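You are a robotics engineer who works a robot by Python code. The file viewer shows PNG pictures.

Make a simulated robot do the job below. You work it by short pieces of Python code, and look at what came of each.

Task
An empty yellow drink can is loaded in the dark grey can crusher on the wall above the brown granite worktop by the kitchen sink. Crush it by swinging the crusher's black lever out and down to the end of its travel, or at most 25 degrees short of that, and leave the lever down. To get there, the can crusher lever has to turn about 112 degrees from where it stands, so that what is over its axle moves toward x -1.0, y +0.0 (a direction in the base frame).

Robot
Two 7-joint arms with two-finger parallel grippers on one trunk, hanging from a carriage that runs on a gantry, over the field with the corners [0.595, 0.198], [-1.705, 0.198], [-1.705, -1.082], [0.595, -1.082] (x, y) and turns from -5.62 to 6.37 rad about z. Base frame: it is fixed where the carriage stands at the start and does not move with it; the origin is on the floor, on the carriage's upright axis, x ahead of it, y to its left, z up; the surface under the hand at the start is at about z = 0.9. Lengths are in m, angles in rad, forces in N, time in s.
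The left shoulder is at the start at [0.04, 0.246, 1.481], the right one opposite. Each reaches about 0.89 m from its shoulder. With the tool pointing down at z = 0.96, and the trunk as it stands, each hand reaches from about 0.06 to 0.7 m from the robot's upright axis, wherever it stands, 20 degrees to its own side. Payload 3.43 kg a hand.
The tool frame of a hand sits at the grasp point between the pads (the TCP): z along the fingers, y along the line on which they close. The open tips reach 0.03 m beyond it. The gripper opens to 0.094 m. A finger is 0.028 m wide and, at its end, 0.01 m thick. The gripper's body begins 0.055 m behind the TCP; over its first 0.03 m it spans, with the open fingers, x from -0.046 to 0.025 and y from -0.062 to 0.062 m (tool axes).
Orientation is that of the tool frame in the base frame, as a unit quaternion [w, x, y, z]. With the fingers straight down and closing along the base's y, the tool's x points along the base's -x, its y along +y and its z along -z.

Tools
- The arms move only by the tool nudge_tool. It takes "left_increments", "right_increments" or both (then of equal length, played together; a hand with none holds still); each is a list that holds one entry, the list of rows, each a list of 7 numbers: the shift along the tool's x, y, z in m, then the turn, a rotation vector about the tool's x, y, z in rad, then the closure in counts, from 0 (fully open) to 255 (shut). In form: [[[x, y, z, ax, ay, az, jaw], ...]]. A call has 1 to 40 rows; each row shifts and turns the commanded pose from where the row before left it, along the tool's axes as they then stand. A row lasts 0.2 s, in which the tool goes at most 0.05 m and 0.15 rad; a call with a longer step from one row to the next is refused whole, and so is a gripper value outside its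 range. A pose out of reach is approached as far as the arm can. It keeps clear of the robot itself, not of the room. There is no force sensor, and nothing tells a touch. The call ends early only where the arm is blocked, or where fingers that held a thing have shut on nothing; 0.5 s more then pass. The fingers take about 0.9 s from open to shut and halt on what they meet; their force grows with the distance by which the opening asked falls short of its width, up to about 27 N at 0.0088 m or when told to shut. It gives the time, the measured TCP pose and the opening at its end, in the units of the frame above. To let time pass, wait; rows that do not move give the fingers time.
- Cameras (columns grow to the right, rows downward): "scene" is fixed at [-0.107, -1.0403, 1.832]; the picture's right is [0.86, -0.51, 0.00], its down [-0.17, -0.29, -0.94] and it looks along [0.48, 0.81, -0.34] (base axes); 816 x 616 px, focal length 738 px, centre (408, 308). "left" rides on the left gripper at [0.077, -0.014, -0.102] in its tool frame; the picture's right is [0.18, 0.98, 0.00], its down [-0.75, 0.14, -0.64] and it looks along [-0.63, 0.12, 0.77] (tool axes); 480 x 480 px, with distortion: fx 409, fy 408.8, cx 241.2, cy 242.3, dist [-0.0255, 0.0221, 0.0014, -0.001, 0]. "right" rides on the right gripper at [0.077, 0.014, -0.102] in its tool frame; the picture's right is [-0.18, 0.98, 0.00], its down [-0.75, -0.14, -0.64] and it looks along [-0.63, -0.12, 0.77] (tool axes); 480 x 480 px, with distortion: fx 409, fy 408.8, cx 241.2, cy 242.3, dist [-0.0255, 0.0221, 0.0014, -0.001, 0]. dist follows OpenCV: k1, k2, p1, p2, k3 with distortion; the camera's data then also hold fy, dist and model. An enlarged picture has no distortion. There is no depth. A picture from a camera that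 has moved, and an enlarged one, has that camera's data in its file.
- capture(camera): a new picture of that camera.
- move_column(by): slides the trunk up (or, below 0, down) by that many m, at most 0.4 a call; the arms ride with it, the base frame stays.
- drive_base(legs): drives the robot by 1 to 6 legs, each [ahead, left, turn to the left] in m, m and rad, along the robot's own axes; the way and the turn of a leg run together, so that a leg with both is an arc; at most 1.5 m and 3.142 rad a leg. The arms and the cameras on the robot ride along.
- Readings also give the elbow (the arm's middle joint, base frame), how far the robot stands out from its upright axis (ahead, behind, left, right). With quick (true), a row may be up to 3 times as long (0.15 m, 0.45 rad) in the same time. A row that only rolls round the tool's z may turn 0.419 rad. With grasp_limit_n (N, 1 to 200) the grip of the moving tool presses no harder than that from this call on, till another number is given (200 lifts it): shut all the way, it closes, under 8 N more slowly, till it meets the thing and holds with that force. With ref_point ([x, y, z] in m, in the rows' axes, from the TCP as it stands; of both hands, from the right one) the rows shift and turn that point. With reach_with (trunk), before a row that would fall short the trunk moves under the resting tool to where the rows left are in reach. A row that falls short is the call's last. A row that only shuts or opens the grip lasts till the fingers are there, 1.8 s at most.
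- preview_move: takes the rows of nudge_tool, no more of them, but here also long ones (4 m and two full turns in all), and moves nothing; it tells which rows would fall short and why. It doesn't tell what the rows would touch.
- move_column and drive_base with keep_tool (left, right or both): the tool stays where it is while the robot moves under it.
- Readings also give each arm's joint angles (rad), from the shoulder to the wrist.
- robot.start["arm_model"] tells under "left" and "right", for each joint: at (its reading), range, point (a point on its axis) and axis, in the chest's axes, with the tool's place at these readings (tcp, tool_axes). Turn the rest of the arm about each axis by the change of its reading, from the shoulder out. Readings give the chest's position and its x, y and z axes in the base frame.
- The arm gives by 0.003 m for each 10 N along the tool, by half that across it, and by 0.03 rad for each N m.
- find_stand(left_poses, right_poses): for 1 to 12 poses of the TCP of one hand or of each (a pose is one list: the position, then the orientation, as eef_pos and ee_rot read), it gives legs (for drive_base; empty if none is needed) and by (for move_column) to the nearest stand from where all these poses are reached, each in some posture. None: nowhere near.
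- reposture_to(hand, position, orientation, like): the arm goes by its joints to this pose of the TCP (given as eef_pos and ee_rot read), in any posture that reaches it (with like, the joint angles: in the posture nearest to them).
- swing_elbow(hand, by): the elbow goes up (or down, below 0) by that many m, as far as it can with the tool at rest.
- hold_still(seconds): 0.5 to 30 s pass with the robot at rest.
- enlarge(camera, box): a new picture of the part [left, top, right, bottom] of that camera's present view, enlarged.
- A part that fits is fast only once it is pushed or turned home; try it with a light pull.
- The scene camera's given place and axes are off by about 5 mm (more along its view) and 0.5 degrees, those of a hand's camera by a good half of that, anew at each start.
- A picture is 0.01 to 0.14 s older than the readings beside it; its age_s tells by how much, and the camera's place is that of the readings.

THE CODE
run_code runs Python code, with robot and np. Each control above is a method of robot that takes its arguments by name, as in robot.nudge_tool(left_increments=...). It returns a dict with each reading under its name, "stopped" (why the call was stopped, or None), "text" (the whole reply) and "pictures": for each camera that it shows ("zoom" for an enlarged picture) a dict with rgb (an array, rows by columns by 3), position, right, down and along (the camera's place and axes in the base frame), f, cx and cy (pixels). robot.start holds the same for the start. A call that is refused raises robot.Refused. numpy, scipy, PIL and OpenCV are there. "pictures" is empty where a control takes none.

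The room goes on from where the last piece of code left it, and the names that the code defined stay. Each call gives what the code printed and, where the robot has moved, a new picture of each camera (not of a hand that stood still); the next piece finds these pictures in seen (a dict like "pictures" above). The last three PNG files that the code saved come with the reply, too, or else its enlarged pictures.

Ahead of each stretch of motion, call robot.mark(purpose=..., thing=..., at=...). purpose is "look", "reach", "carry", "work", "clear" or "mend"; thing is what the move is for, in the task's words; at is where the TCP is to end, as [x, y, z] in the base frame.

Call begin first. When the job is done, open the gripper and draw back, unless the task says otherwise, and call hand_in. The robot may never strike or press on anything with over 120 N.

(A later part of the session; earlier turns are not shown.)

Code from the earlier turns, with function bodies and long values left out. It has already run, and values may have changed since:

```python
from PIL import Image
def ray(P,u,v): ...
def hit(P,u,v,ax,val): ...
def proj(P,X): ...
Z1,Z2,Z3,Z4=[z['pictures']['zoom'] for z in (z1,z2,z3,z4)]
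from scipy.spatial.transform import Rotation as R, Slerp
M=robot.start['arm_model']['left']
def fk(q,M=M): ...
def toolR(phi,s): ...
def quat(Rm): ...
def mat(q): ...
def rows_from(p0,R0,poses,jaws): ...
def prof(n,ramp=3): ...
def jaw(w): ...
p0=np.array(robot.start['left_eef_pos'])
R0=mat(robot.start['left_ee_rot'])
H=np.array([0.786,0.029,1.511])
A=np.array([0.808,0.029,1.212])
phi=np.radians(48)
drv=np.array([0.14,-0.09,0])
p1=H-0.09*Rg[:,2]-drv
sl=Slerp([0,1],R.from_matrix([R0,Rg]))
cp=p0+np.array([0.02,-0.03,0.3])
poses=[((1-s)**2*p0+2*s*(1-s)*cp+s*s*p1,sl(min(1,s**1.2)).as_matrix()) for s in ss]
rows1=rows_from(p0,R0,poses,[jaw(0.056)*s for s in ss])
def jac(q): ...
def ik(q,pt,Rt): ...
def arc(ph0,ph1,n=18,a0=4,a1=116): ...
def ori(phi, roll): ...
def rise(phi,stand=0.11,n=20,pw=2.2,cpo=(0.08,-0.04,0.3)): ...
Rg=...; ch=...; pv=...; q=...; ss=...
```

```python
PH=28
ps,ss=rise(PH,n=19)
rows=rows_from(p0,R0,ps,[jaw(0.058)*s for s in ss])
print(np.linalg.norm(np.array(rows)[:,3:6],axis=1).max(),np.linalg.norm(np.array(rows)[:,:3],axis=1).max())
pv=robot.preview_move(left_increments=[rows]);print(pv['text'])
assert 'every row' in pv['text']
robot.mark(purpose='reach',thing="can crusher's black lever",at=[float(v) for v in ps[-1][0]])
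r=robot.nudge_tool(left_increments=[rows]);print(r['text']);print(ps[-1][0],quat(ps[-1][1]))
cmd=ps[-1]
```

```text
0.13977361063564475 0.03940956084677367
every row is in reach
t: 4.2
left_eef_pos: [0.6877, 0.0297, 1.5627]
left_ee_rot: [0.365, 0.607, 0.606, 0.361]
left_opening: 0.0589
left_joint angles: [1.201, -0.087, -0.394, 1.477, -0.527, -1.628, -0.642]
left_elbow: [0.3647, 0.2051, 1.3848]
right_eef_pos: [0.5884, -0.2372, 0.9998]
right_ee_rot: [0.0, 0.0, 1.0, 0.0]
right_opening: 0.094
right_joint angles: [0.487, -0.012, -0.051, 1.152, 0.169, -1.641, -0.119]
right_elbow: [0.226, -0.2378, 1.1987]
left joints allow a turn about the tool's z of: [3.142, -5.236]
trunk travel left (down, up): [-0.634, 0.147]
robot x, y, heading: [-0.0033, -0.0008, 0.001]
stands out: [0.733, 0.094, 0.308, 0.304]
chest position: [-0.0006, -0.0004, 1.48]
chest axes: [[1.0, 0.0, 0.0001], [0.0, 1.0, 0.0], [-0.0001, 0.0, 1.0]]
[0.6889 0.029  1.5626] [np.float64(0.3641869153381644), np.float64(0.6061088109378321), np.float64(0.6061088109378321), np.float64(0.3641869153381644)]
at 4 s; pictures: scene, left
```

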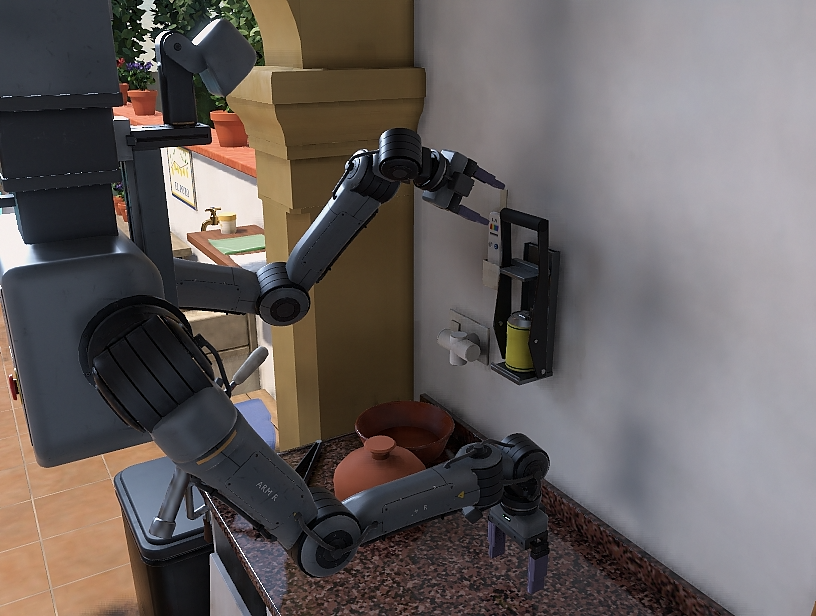

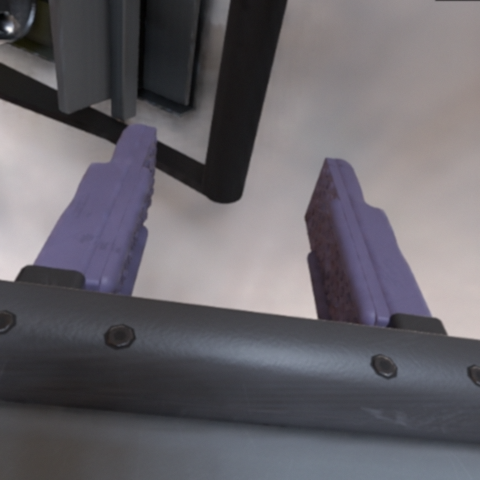

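```python
L1=seen['left']
za=robot.enlarge(camera='left',box=[40,0,300,260]);ZA=za['pictures']['zoom']
zb=robot.enlarge(camera='scene',box=[430,140,570,245]);ZB=zb['pictures']['zoom']
from PIL import ImageDraw
def draw(P,pts,name,sc=1):
    im=Image.fromarray(P['rgb']).convert('RGB');im=im.point(lambda v:int(255*(v/255)**0.65));im=im.resize((im.width*sc,im.height*sc),Image.BICUBIC);d=ImageDraw.Draw(im)
    for X in pts:
        u,v=proj(P,X)*sc;d.ellipse([u-1.5,v-1.5,u+1.5,v+1.5],fill=(255,0,0))
    im.save(name)
circ=lambda c,rr:[np.array(c)+rr*np.array([np.cos(a),0,np.sin(a)]) for a in np.linspace(0,2*np.pi,24)]
pm=np.array(r['left_eef_pos']);Rm=mat(r['left_ee_rot'])
tips=[pm+Rm@np.array([a,b,0.03]) for a in(-.014,.014) for b in (-.0295,.0295)]
pts=circ(H-[0,.057,0],.0125)+circ(H,.0125)+circ(H+[0,.057,0],.0125)+tips
draw(ZA,pts,'a.png',2);draw(ZB,pts,'b.png');print(ZA['rgb'].shape)
```

```text
(480, 480, 3)
at 4 s; pictures: a.png, b.png
```

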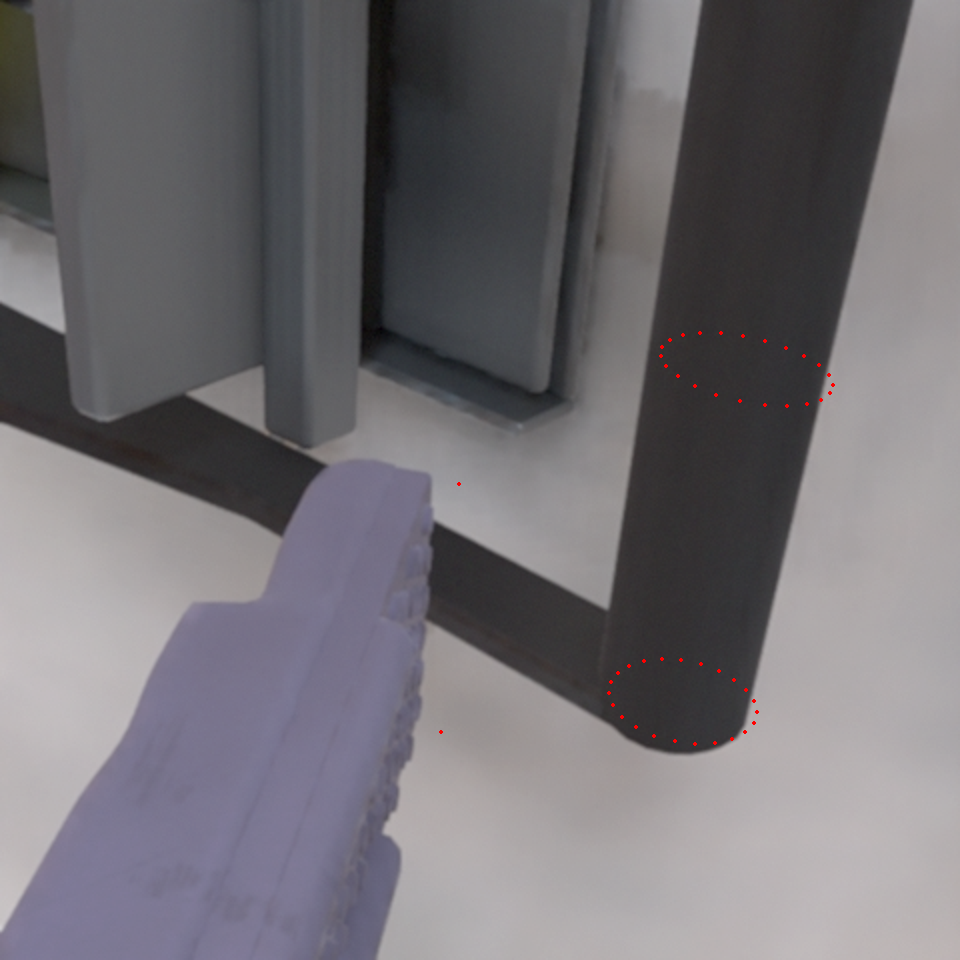

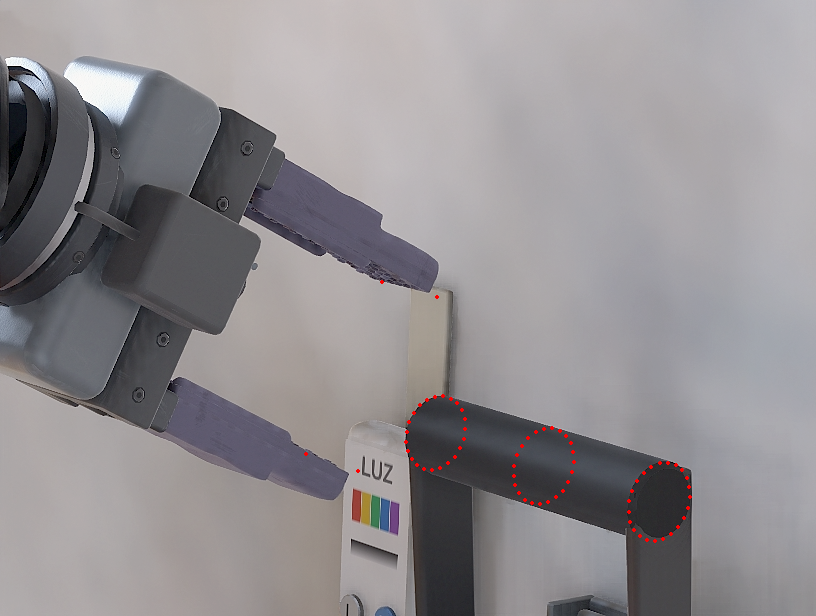

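```python
def tri(*obs):
    Am=np.zeros((3,3));b=np.zeros(3);rs=[ray(*o) for o in obs]
    for o,d in rs:
        Pm=np.eye(3)-np.outer(d,d);Am+=Pm;b+=Pm@o
    X=np.linalg.solve(Am,b);return X,[round(float(np.linalg.norm(np.cross(X-o,d))),4) for o,d in rs]
he,e=tri((ZA,339,356),(Z2,520,186));print('bar end',he,e)
print('ram corner',tri((ZA,55,209),(Z2,403,516)))
print('plate top corner',tri((ZA,260,214),(Z2,582,354)),tri((ZA,286,204),(Z2,626,347)))
h2=hit(Z2,283,117,0,he[0]);print('far end',h2)
for dy in (0,.002,.004): print('axle',hit(Z3,520,473,1,he[1]-dy))
zc=robot.enlarge(camera='scene',box=[515,345,565,390]);ZC=zc['pictures']['zoom']
draw(ZC,[hit(Z3,520,473,1,he[1])],'c.png')
```

```text
bar end [ 0.7845 -0.0294  1.5119] [0.0007, 0.0007]
ram corner (array([ 0.7641, -0.0098,  1.4079]), [0.0007, 0.0007])
plate top corner (array([ 0.8266, -0.0147,  1.45  ]), [0.0012, 0.0012]) (array([ 0.8442, -0.0154,  1.4502]), [0.0009, 0.0009])
far end [0.7845 0.0843 1.5114]
axle [ 0.8092 -0.0294  1.2113]
axle [ 0.8074 -0.0314  1.2125]
axle [ 0.8056 -0.0334  1.2137]
at 4 s; pictures: c.png
```

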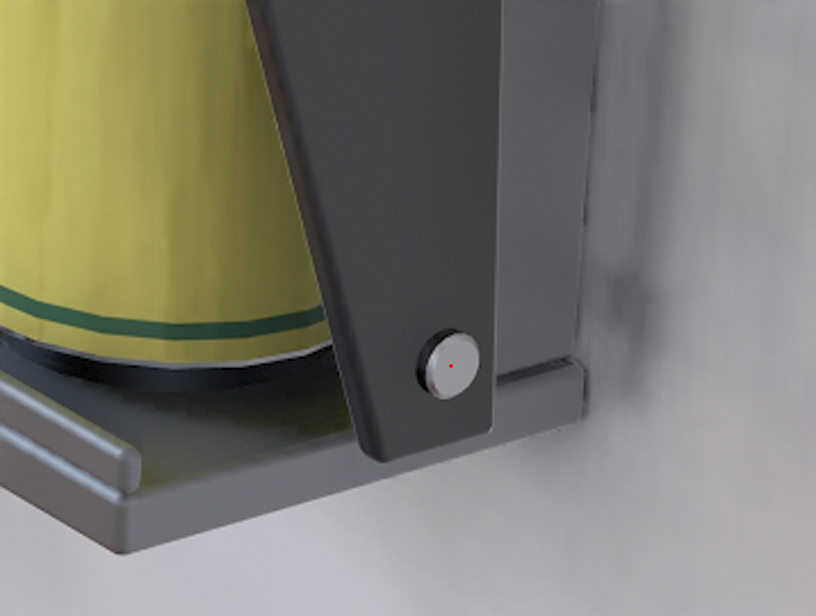

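```python
H=np.array([0.786,0.027,1.5125]);A=np.array([0.808,0.027,1.2135])
Rg=toolR(np.radians(PH),1);D=0.006
pg=H+D*Rg[:,2]
ss=prof(6,2.5)
ps=[(cmd[0]+(pg-cmd[0])*s,Rg) for s in ss]+[(pg,Rg)]
rows=rows_from(*cmd,ps,[jaw(0.058-0.012*s) for s in ss]+[255])
robot.mark(purpose='reach',thing="can crusher's black lever",at=[float(v) for v in pg])
r=robot.nudge_tool(left_increments=[rows]);print(r['text']);print(pg)
cmd=ps[-1]
zb=robot.enlarge(camera='scene',box=[440,160,590,275])
```

```text
t: 7.1
left_eef_pos: [0.7895, 0.0285, 1.5067]
left_ee_rot: [0.363, 0.606, 0.608, 0.362]
left_opening: 0.0301
left_joint angles: [1.332, -0.023, -0.592, 1.047, -0.394, -1.248, -0.611]
left_elbow: [0.3739, 0.2217, 1.426]
right_eef_pos: [0.5879, -0.2353, 0.9996]
right_ee_rot: [0.0, 0.0, 1.0, 0.0]
right_opening: 0.094
right_joint angles: [0.489, -0.012, -0.051, 1.152, 0.169, -1.641, -0.12]
right_elbow: [0.226, -0.2378, 1.1987]
left joints allow a turn about the tool's z of: [4.363, -5.061]
trunk travel left (down, up): [-0.634, 0.147]
robot x, y, heading: [-0.0033, -0.0008, 0.001]
stands out: [0.828, 0.094, 0.313, 0.304]
chest position: [-0.0011, -0.0004, 1.4799]
chest axes: [[1.0, 0.0, -0.0007], [0.0, 1.0, 0.0], [0.0007, 0.0, 1.0]]
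[0.7913 0.027  1.5097]
at 7 s; pictures: scene, left, 036_zoom.png
```

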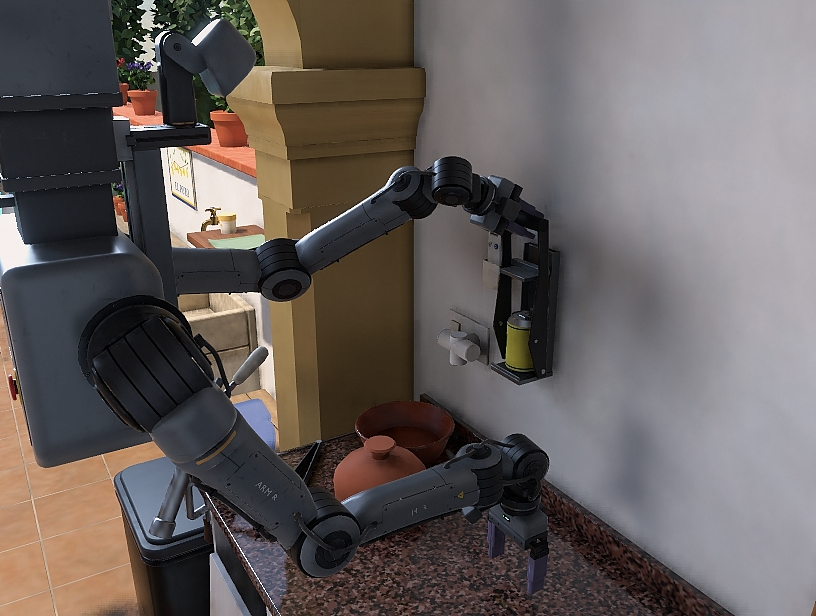

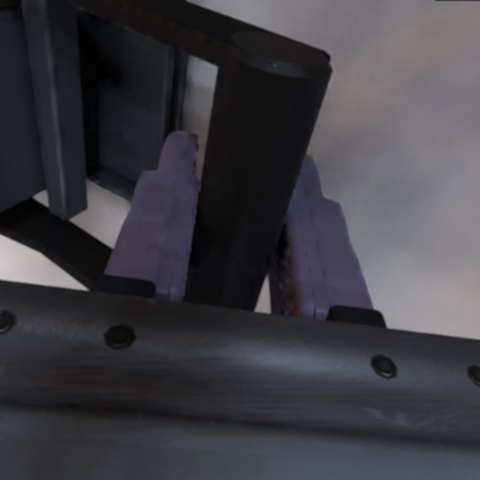

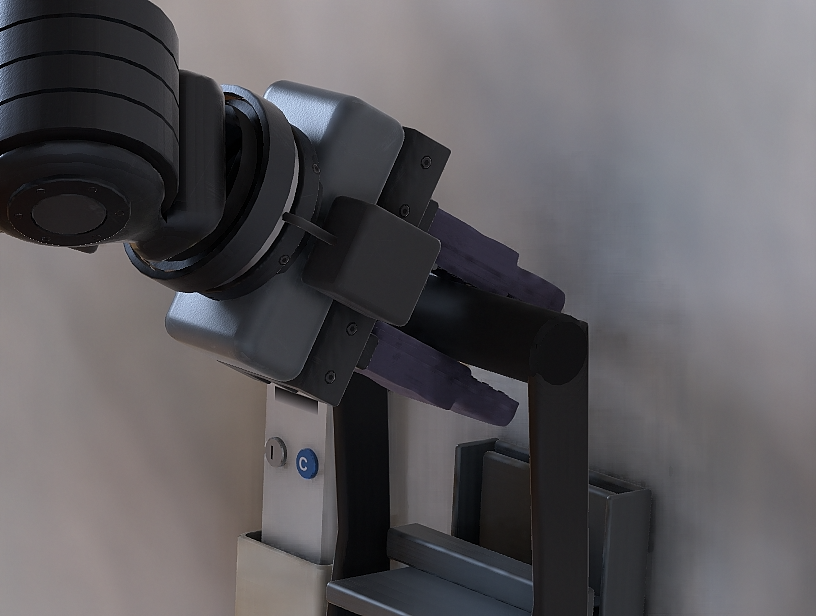

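```python
za=robot.enlarge(camera='left',box=[100,20,400,320]);ZA=za['pictures']['zoom'];print(za['text'])
pm=np.array(r['left_eef_pos']);Rm=mat(r['left_ee_rot'])
tips=[pm+Rm@np.array([a,b,c]) for a in(-.014,.014) for b in (-.015,.015) for c in (0.03,0.015,0,-.015,-.03)]
pts=circ(H,.012)+circ(H+[0,.057,0],.012)+tips
draw(ZA,pts,'a.png',2)
zb=robot.enlarge(camera='scene',box=[490,185,570,245]);ZB=zb['pictures']['zoom']
draw(ZB,pts+circ(H-[0,.057,0],.012),'b.png')
```

```text
1.59 times; it has an f, cx and cy of its own
at 7 s; pictures: a.png, b.png
```

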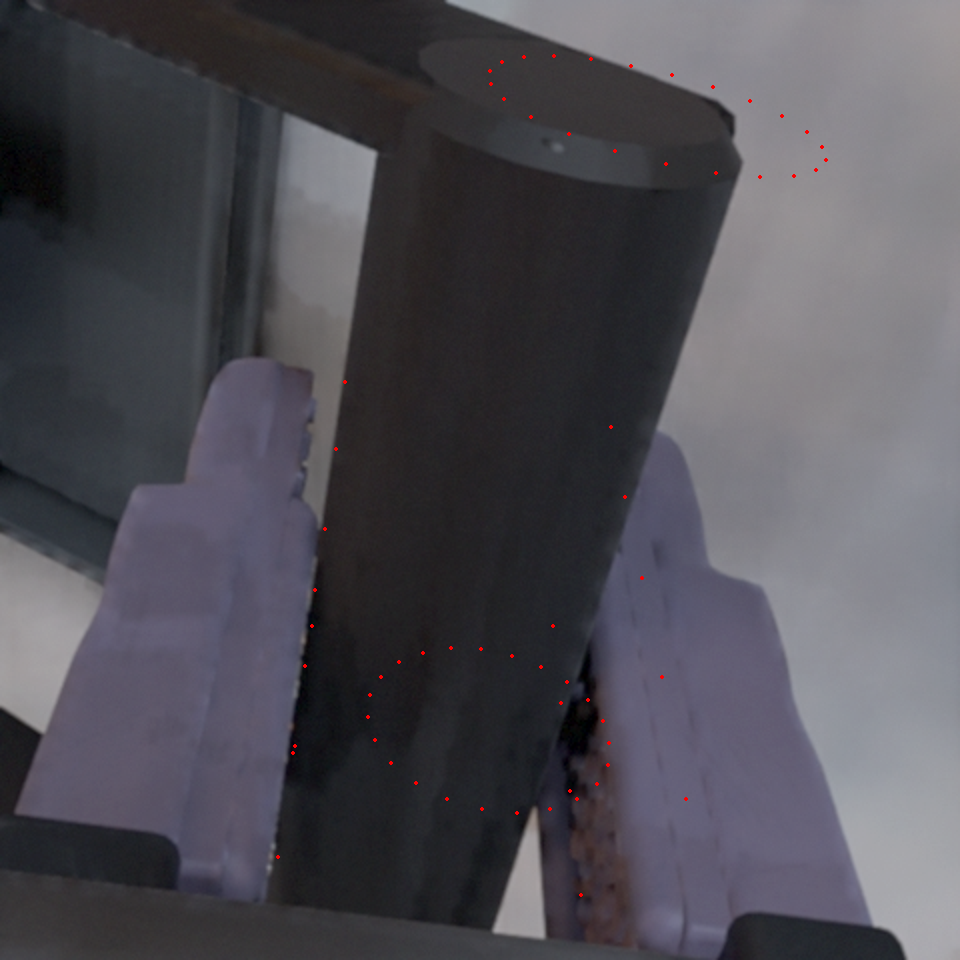

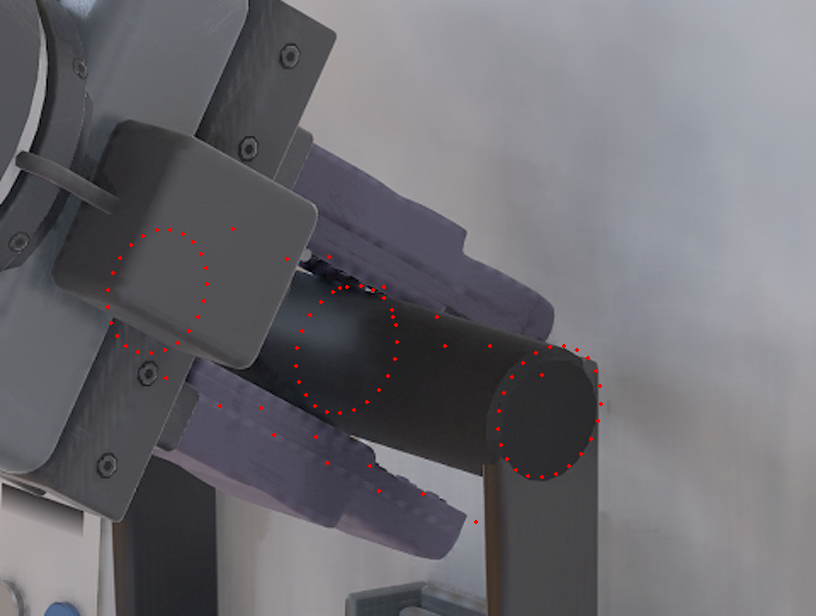

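```python
H=np.array([0.7855,0.027,1.5115]);A=np.array([0.8075,0.027,1.2125])
Lr=np.linalg.norm(H-A);a0=np.arctan2(A[0]-H[0],H[2]-A[2]);print(Lr,np.degrees(a0))
def at(turn,phi,D=D):
    a=a0+np.radians(turn);Rg=toolR(np.radians(phi),1)
    return A+Lr*np.array([-np.sin(a),0,np.cos(a)])+D*Rg[:,2],Rg
ss=prof(12,2.5)
ps=[at(50*s,PH) for s in ss]
rows=rows_from(*cmd,ps,[255]*len(ps))
pv=robot.preview_move(left_increments=[rows]);print(pv['text'])
assert 'every row' in pv['text']
robot.mark(purpose='work',thing="can crusher's black lever",at=[float(v) for v in ps[-1][0]])
r=robot.nudge_tool(left_increments=[rows]);print(r['text']);print(ps[-1][0],quat(ps[-1][1]))
cmd=ps[-1]
zb=robot.enlarge(camera='scene',box=[370,220,590,390]);ZB=zb['pictures']['zoom']
Hn=at(50,PH,0)[0]
draw(ZB,circ(Hn-[0,.057,0],.012)+[A-[0,.06,0]],'b.png')
```

```text
0.2998082720673332 4.208159847783697
every row is in reach
t: 9.9
left_eef_pos: [0.5674, 0.029, 1.3841]
left_ee_rot: [0.369, 0.603, 0.604, 0.368]
left_opening: 0.03
left_joint angles: [0.794, 0.211, -0.73, 2.03, -0.48, -1.679, -0.339]
left_elbow: [0.2971, 0.2979, 1.2603]
right_eef_pos: [0.5872, -0.235, 1.0005]
right_ee_rot: [0.0, 0.0, 1.0, 0.0]
right_opening: 0.094
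right_joint angles: [0.489, -0.014, -0.049, 1.152, 0.169, -1.641, -0.12]
right_elbow: [0.226, -0.2378, 1.1987]
left joints allow a turn about the tool's z of: [3.142, -4.363]
trunk travel left (down, up): [-0.634, 0.147]
robot x, y, heading: [-0.0033, -0.0008, 0.001]
stands out: [0.634, 0.094, 0.37, 0.304]
chest position: [-0.0005, -0.0002, 1.48]
chest axes: [[1.0, 0.0, 0.0001], [0.0, 1.0, 0.0002], [-0.0001, -0.0002, 1.0]]
[0.5696 0.027  1.385 ] [np.float64(0.3641869153381644), np.float64(0.6061088109378321), np.float64(0.6061088109378321), np.float64(0.3641869153381644)]
at 10 s; pictures: scene, left, b.png
```

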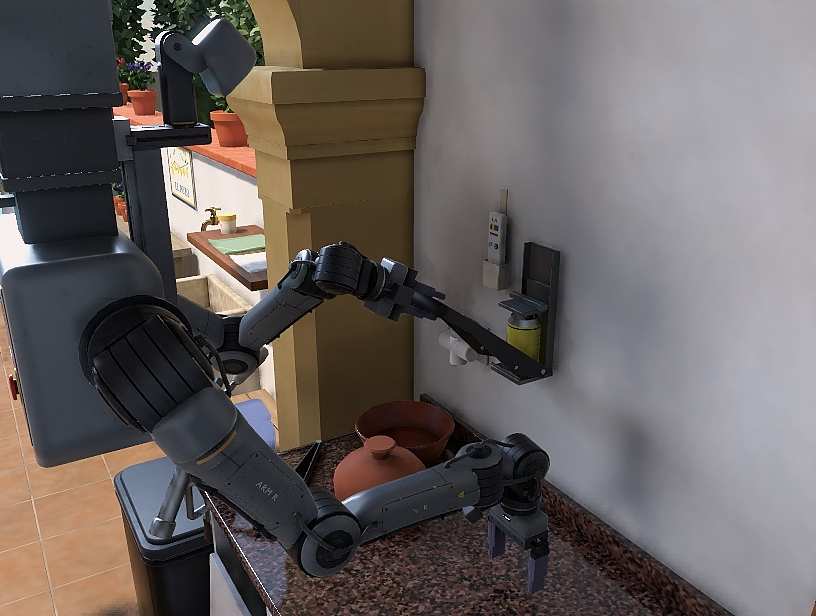

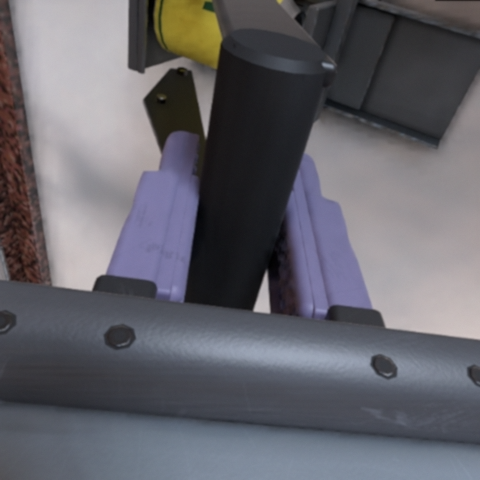

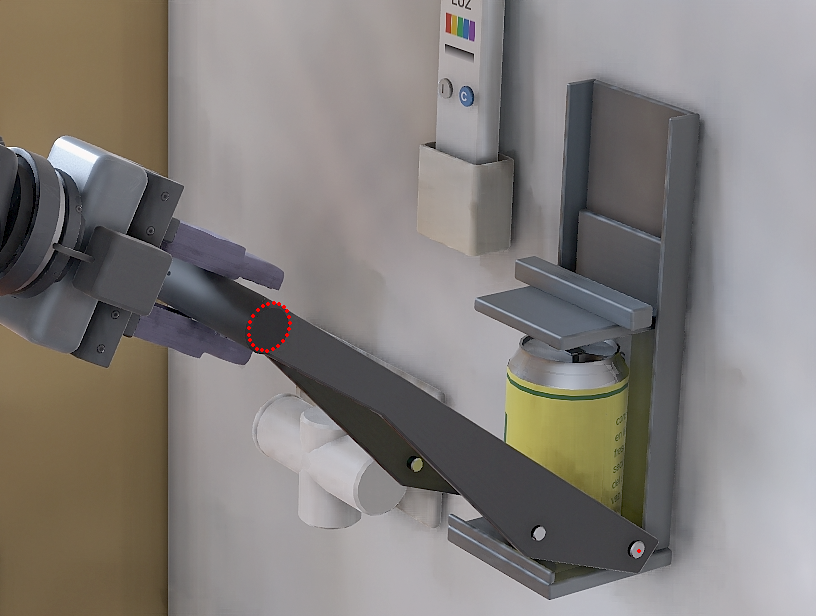

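```python
ss=prof(18,3)
ps=[at(50+59*s,PH) for s in ss]
rows=rows_from(*cmd,ps,[255]*len(ps))
q=np.array(r['left_joint angles']);dm=9
for p,Rm in ps:
    q,e=ik(q,p-ch,Rm);el=fk(q)[2][3]+ch
    dm=min(dm,min(np.linalg.norm(el-np.array(o)) for o in ([.38,.385,1.2],[.275,.385,1.15],[.34,.385,1.165])))
print('elbow to press',dm)
pv=robot.preview_move(left_increments=[rows]);print(pv['text'])
assert 'every row' in pv['text'] and dm>0.1
robot.mark(purpose='work',thing="can crusher's black lever",at=[float(v) for v in ps[-1][0]])
r=robot.nudge_tool(left_increments=[rows]);print(r['text']);print(ps[-1][0],quat(ps[-1][1]))
cmd=ps[-1]
zb=robot.enlarge(camera='scene',box=[340,290,590,480]);ZB=zb['pictures']['zoom']
Hn=at(109,PH,0)[0]
draw(ZB,circ(Hn-[0,.057,0],.012)+[A-[0,.06,0]],'b.png')
```

```text
elbow to press 0.12076651878519318
every row is in reach
t: 14.0
left_eef_pos: [0.5376, 0.028, 1.0962]
left_ee_rot: [0.368, 0.601, 0.604, 0.371]
left_opening: 0.0297
left_joint angles: [1.326, 0.314, -2.091, 1.754, -0.246, -1.368, 0.737]
left_elbow: [0.3529, 0.3248, 1.3863]
right_eef_pos: [0.5885, -0.235, 1.0001]
right_ee_rot: [0.0, 0.0, 1.0, 0.0]
right_opening: 0.094
right_joint angles: [0.489, -0.012, -0.051, 1.152, 0.169, -1.641, -0.12]
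right_elbow: [0.226, -0.2378, 1.1987]
left joints allow a turn about the tool's z of: [5.061, -4.712]
trunk travel left (down, up): [-0.634, 0.147]
robot x, y, heading: [-0.0033, -0.0008, 0.001]
stands out: [0.635, 0.094, 0.399, 0.304]
chest position: [0.0002, 0.0005, 1.4806]
chest axes: [[1.0, 0.0, 0.0008], [0.0, 1.0, 0.0001], [-0.0008, -0.0001, 1.0]]
[0.5373 0.027  1.0915] [np.float64(0.3641869153381644), np.float64(0.6061088109378321), np.float64(0.6061088109378321), np.float64(0.3641869153381644)]
at 14 s; pictures: scene, left, b.png
```

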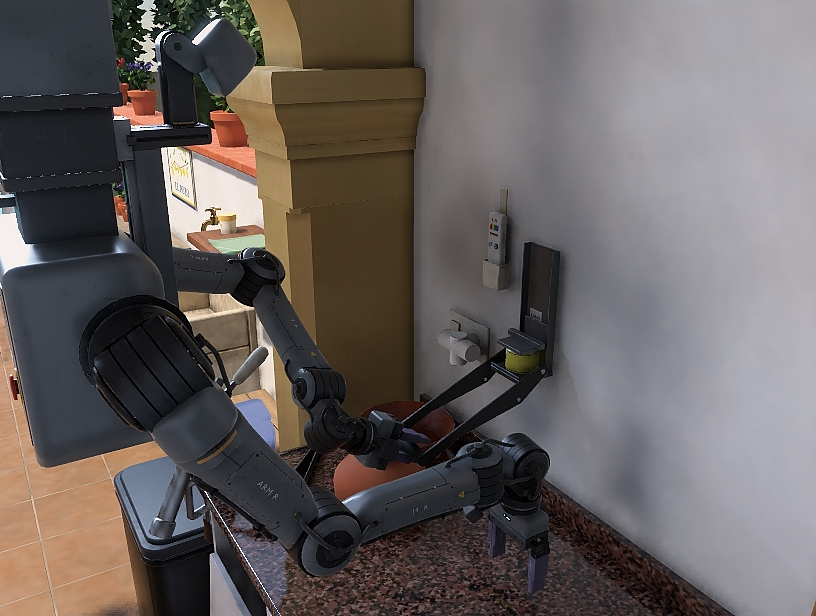

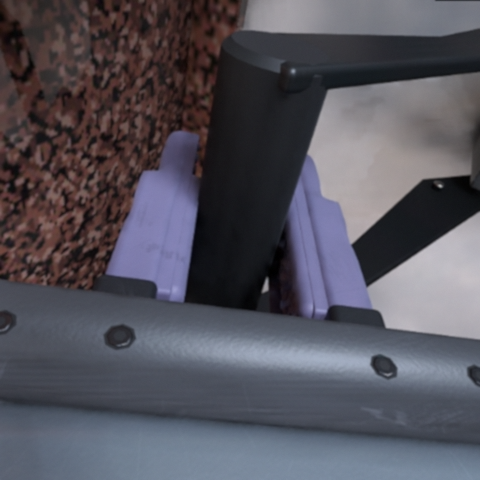

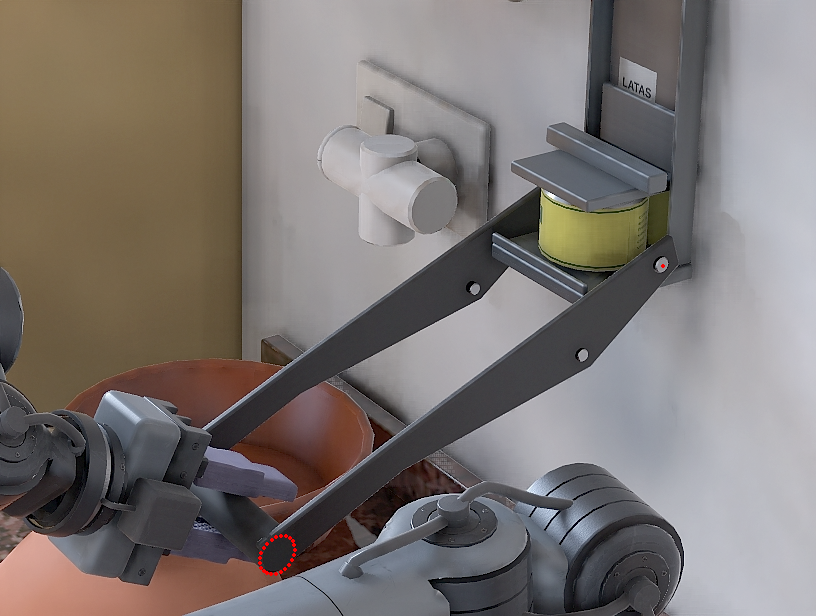

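```python
ss=prof(5,2)
Rg=cmd[1]
ps=[cmd]+[(cmd[0]-0.10*s*Rg[:,2]+np.array([0,0,0.02])*s**3,Rg) for s in ss]
rows=rows_from(*cmd,ps,[jaw(0.06)]+[0]*5)
q=np.array(r['left_joint angles'])
for p,Rm in ps:
    q,e=ik(q,p-ch,Rm);el=fk(q)[2][3]+ch
print('elbow',el)
pv=robot.preview_move(left_increments=[rows]);print(pv['text'])
assert 'every row' in pv['text'] and el[2]>1.32 and el[0]<0.37
robot.mark(purpose='clear',thing="can crusher's black lever",at=[float(v) for v in ps[-1][0]])
r=robot.nudge_tool(left_increments=[rows]);print(r['text'])
cmd=ps[-1]
zb=robot.enlarge(camera='scene',box=[340,290,590,480]);ZB=zb['pictures']['zoom']
draw(ZB,circ(Hn-[0,.057,0],.012)+[A-[0,.06,0]]+[at(t,PH,0)[0]-[0,.057,0] for t in (87,95,100,105)],'b.png')
```

```text
elbow [0.3313 0.367  1.3524]
every row is in reach
t: 16.0
left_eef_pos: [0.4478, 0.0279, 1.1574]
left_ee_rot: [0.363, 0.608, 0.606, 0.364]
left_opening: 0.0936
left_joint angles: [1.189, 0.452, -1.869, 2.107, -0.314, -1.646, 0.579]
left_elbow: [0.3334, 0.3662, 1.3544]
right_eef_pos: [0.5881, -0.2351, 0.9997]
right_ee_rot: [0.0, 0.0, 1.0, 0.0]
right_opening: 0.094
right_joint angles: [0.489, -0.014, -0.049, 1.152, 0.169, -1.641, -0.12]
right_elbow: [0.226, -0.2378, 1.1987]
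left joints allow a turn about the tool's z of: [4.189, -3.316]
trunk travel left (down, up): [-0.634, 0.147]
robot x, y, heading: [-0.0033, -0.0008, 0.001]
stands out: [0.634, 0.094, 0.437, 0.304]
chest position: [0.0004, 0.0005, 1.4809]
chest axes: [[1.0, 0.0, -0.0001], [0.0, 1.0, 0.0], [0.0001, 0.0, 1.0]]
at 16 s; pictures: scene, left, b.png
```

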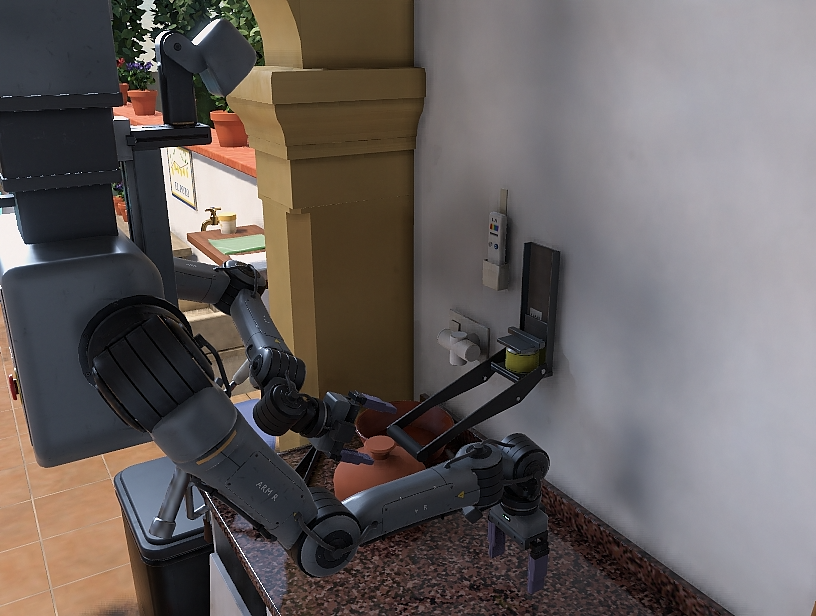

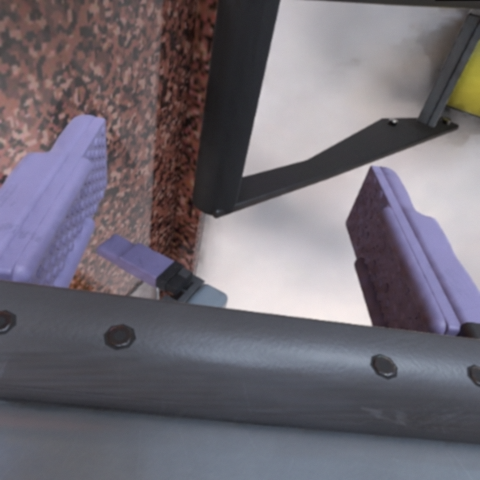

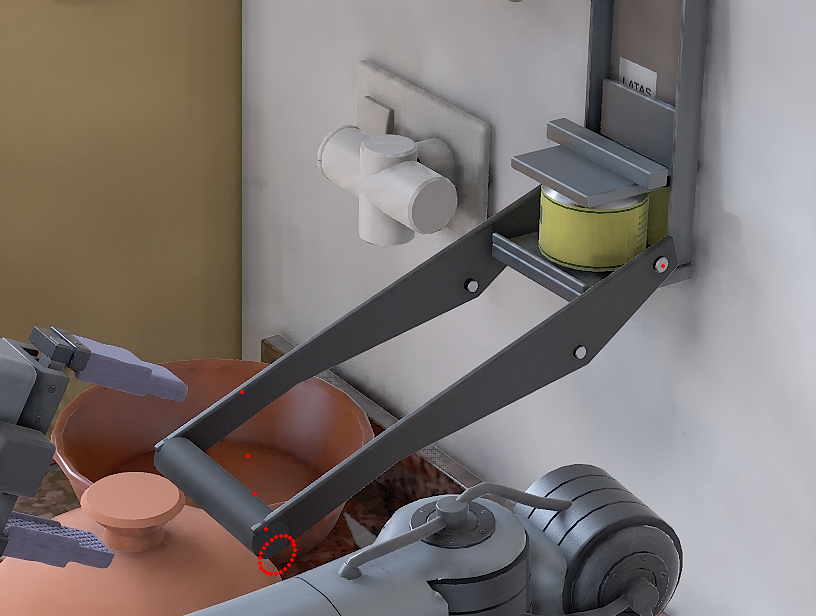

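```python
robot.hold_still(seconds=1.5)
ZB2=robot.enlarge(camera='scene',box=[340,290,590,480])['pictures']['zoom']
e=hit(ZB2,269,539,1,-0.030);print('turn',np.degrees(np.arctan2(A[0]-e[0],e[2]-A[2])-a0))
draw(ZB2,circ(e,.012),'b.png')
```

```text
turn 106.36163565337932
at 17 s; pictures: scene, b.png
```

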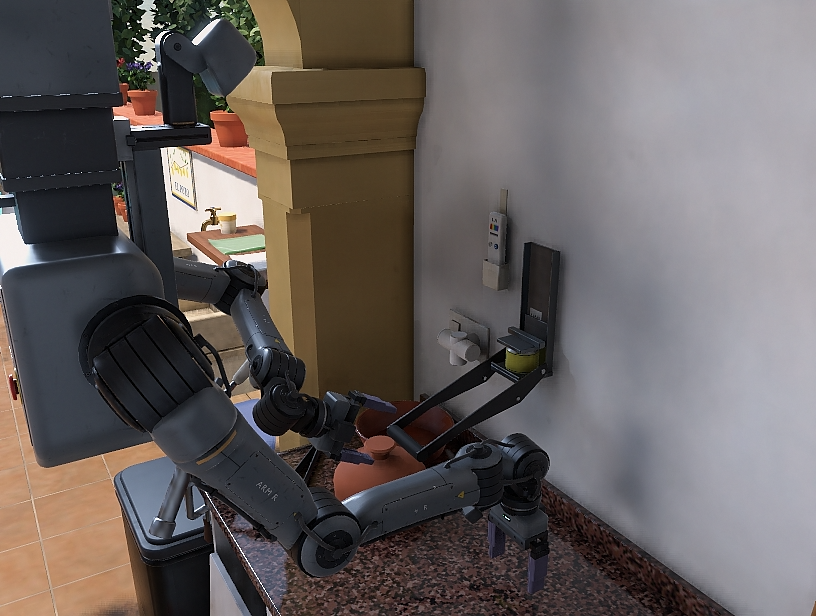

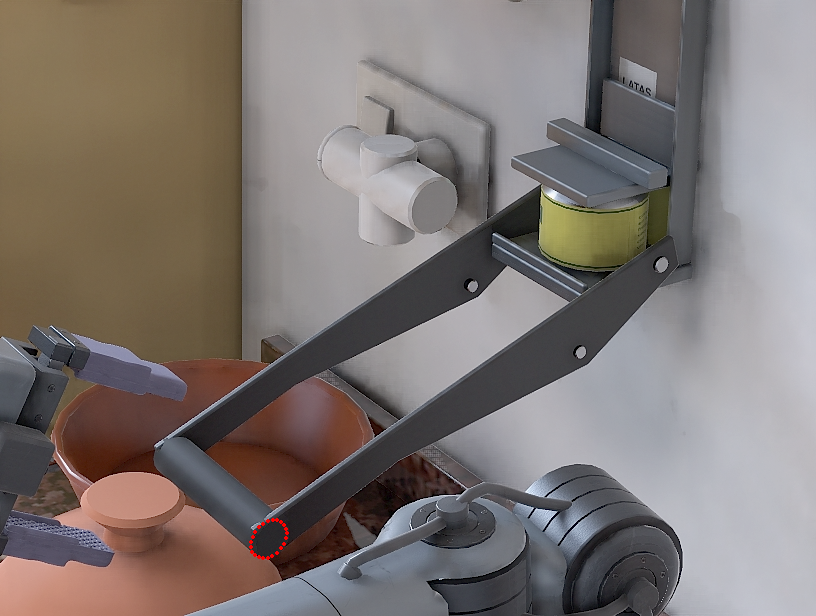

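Request:
hand_in()

```text
Handed in.
```

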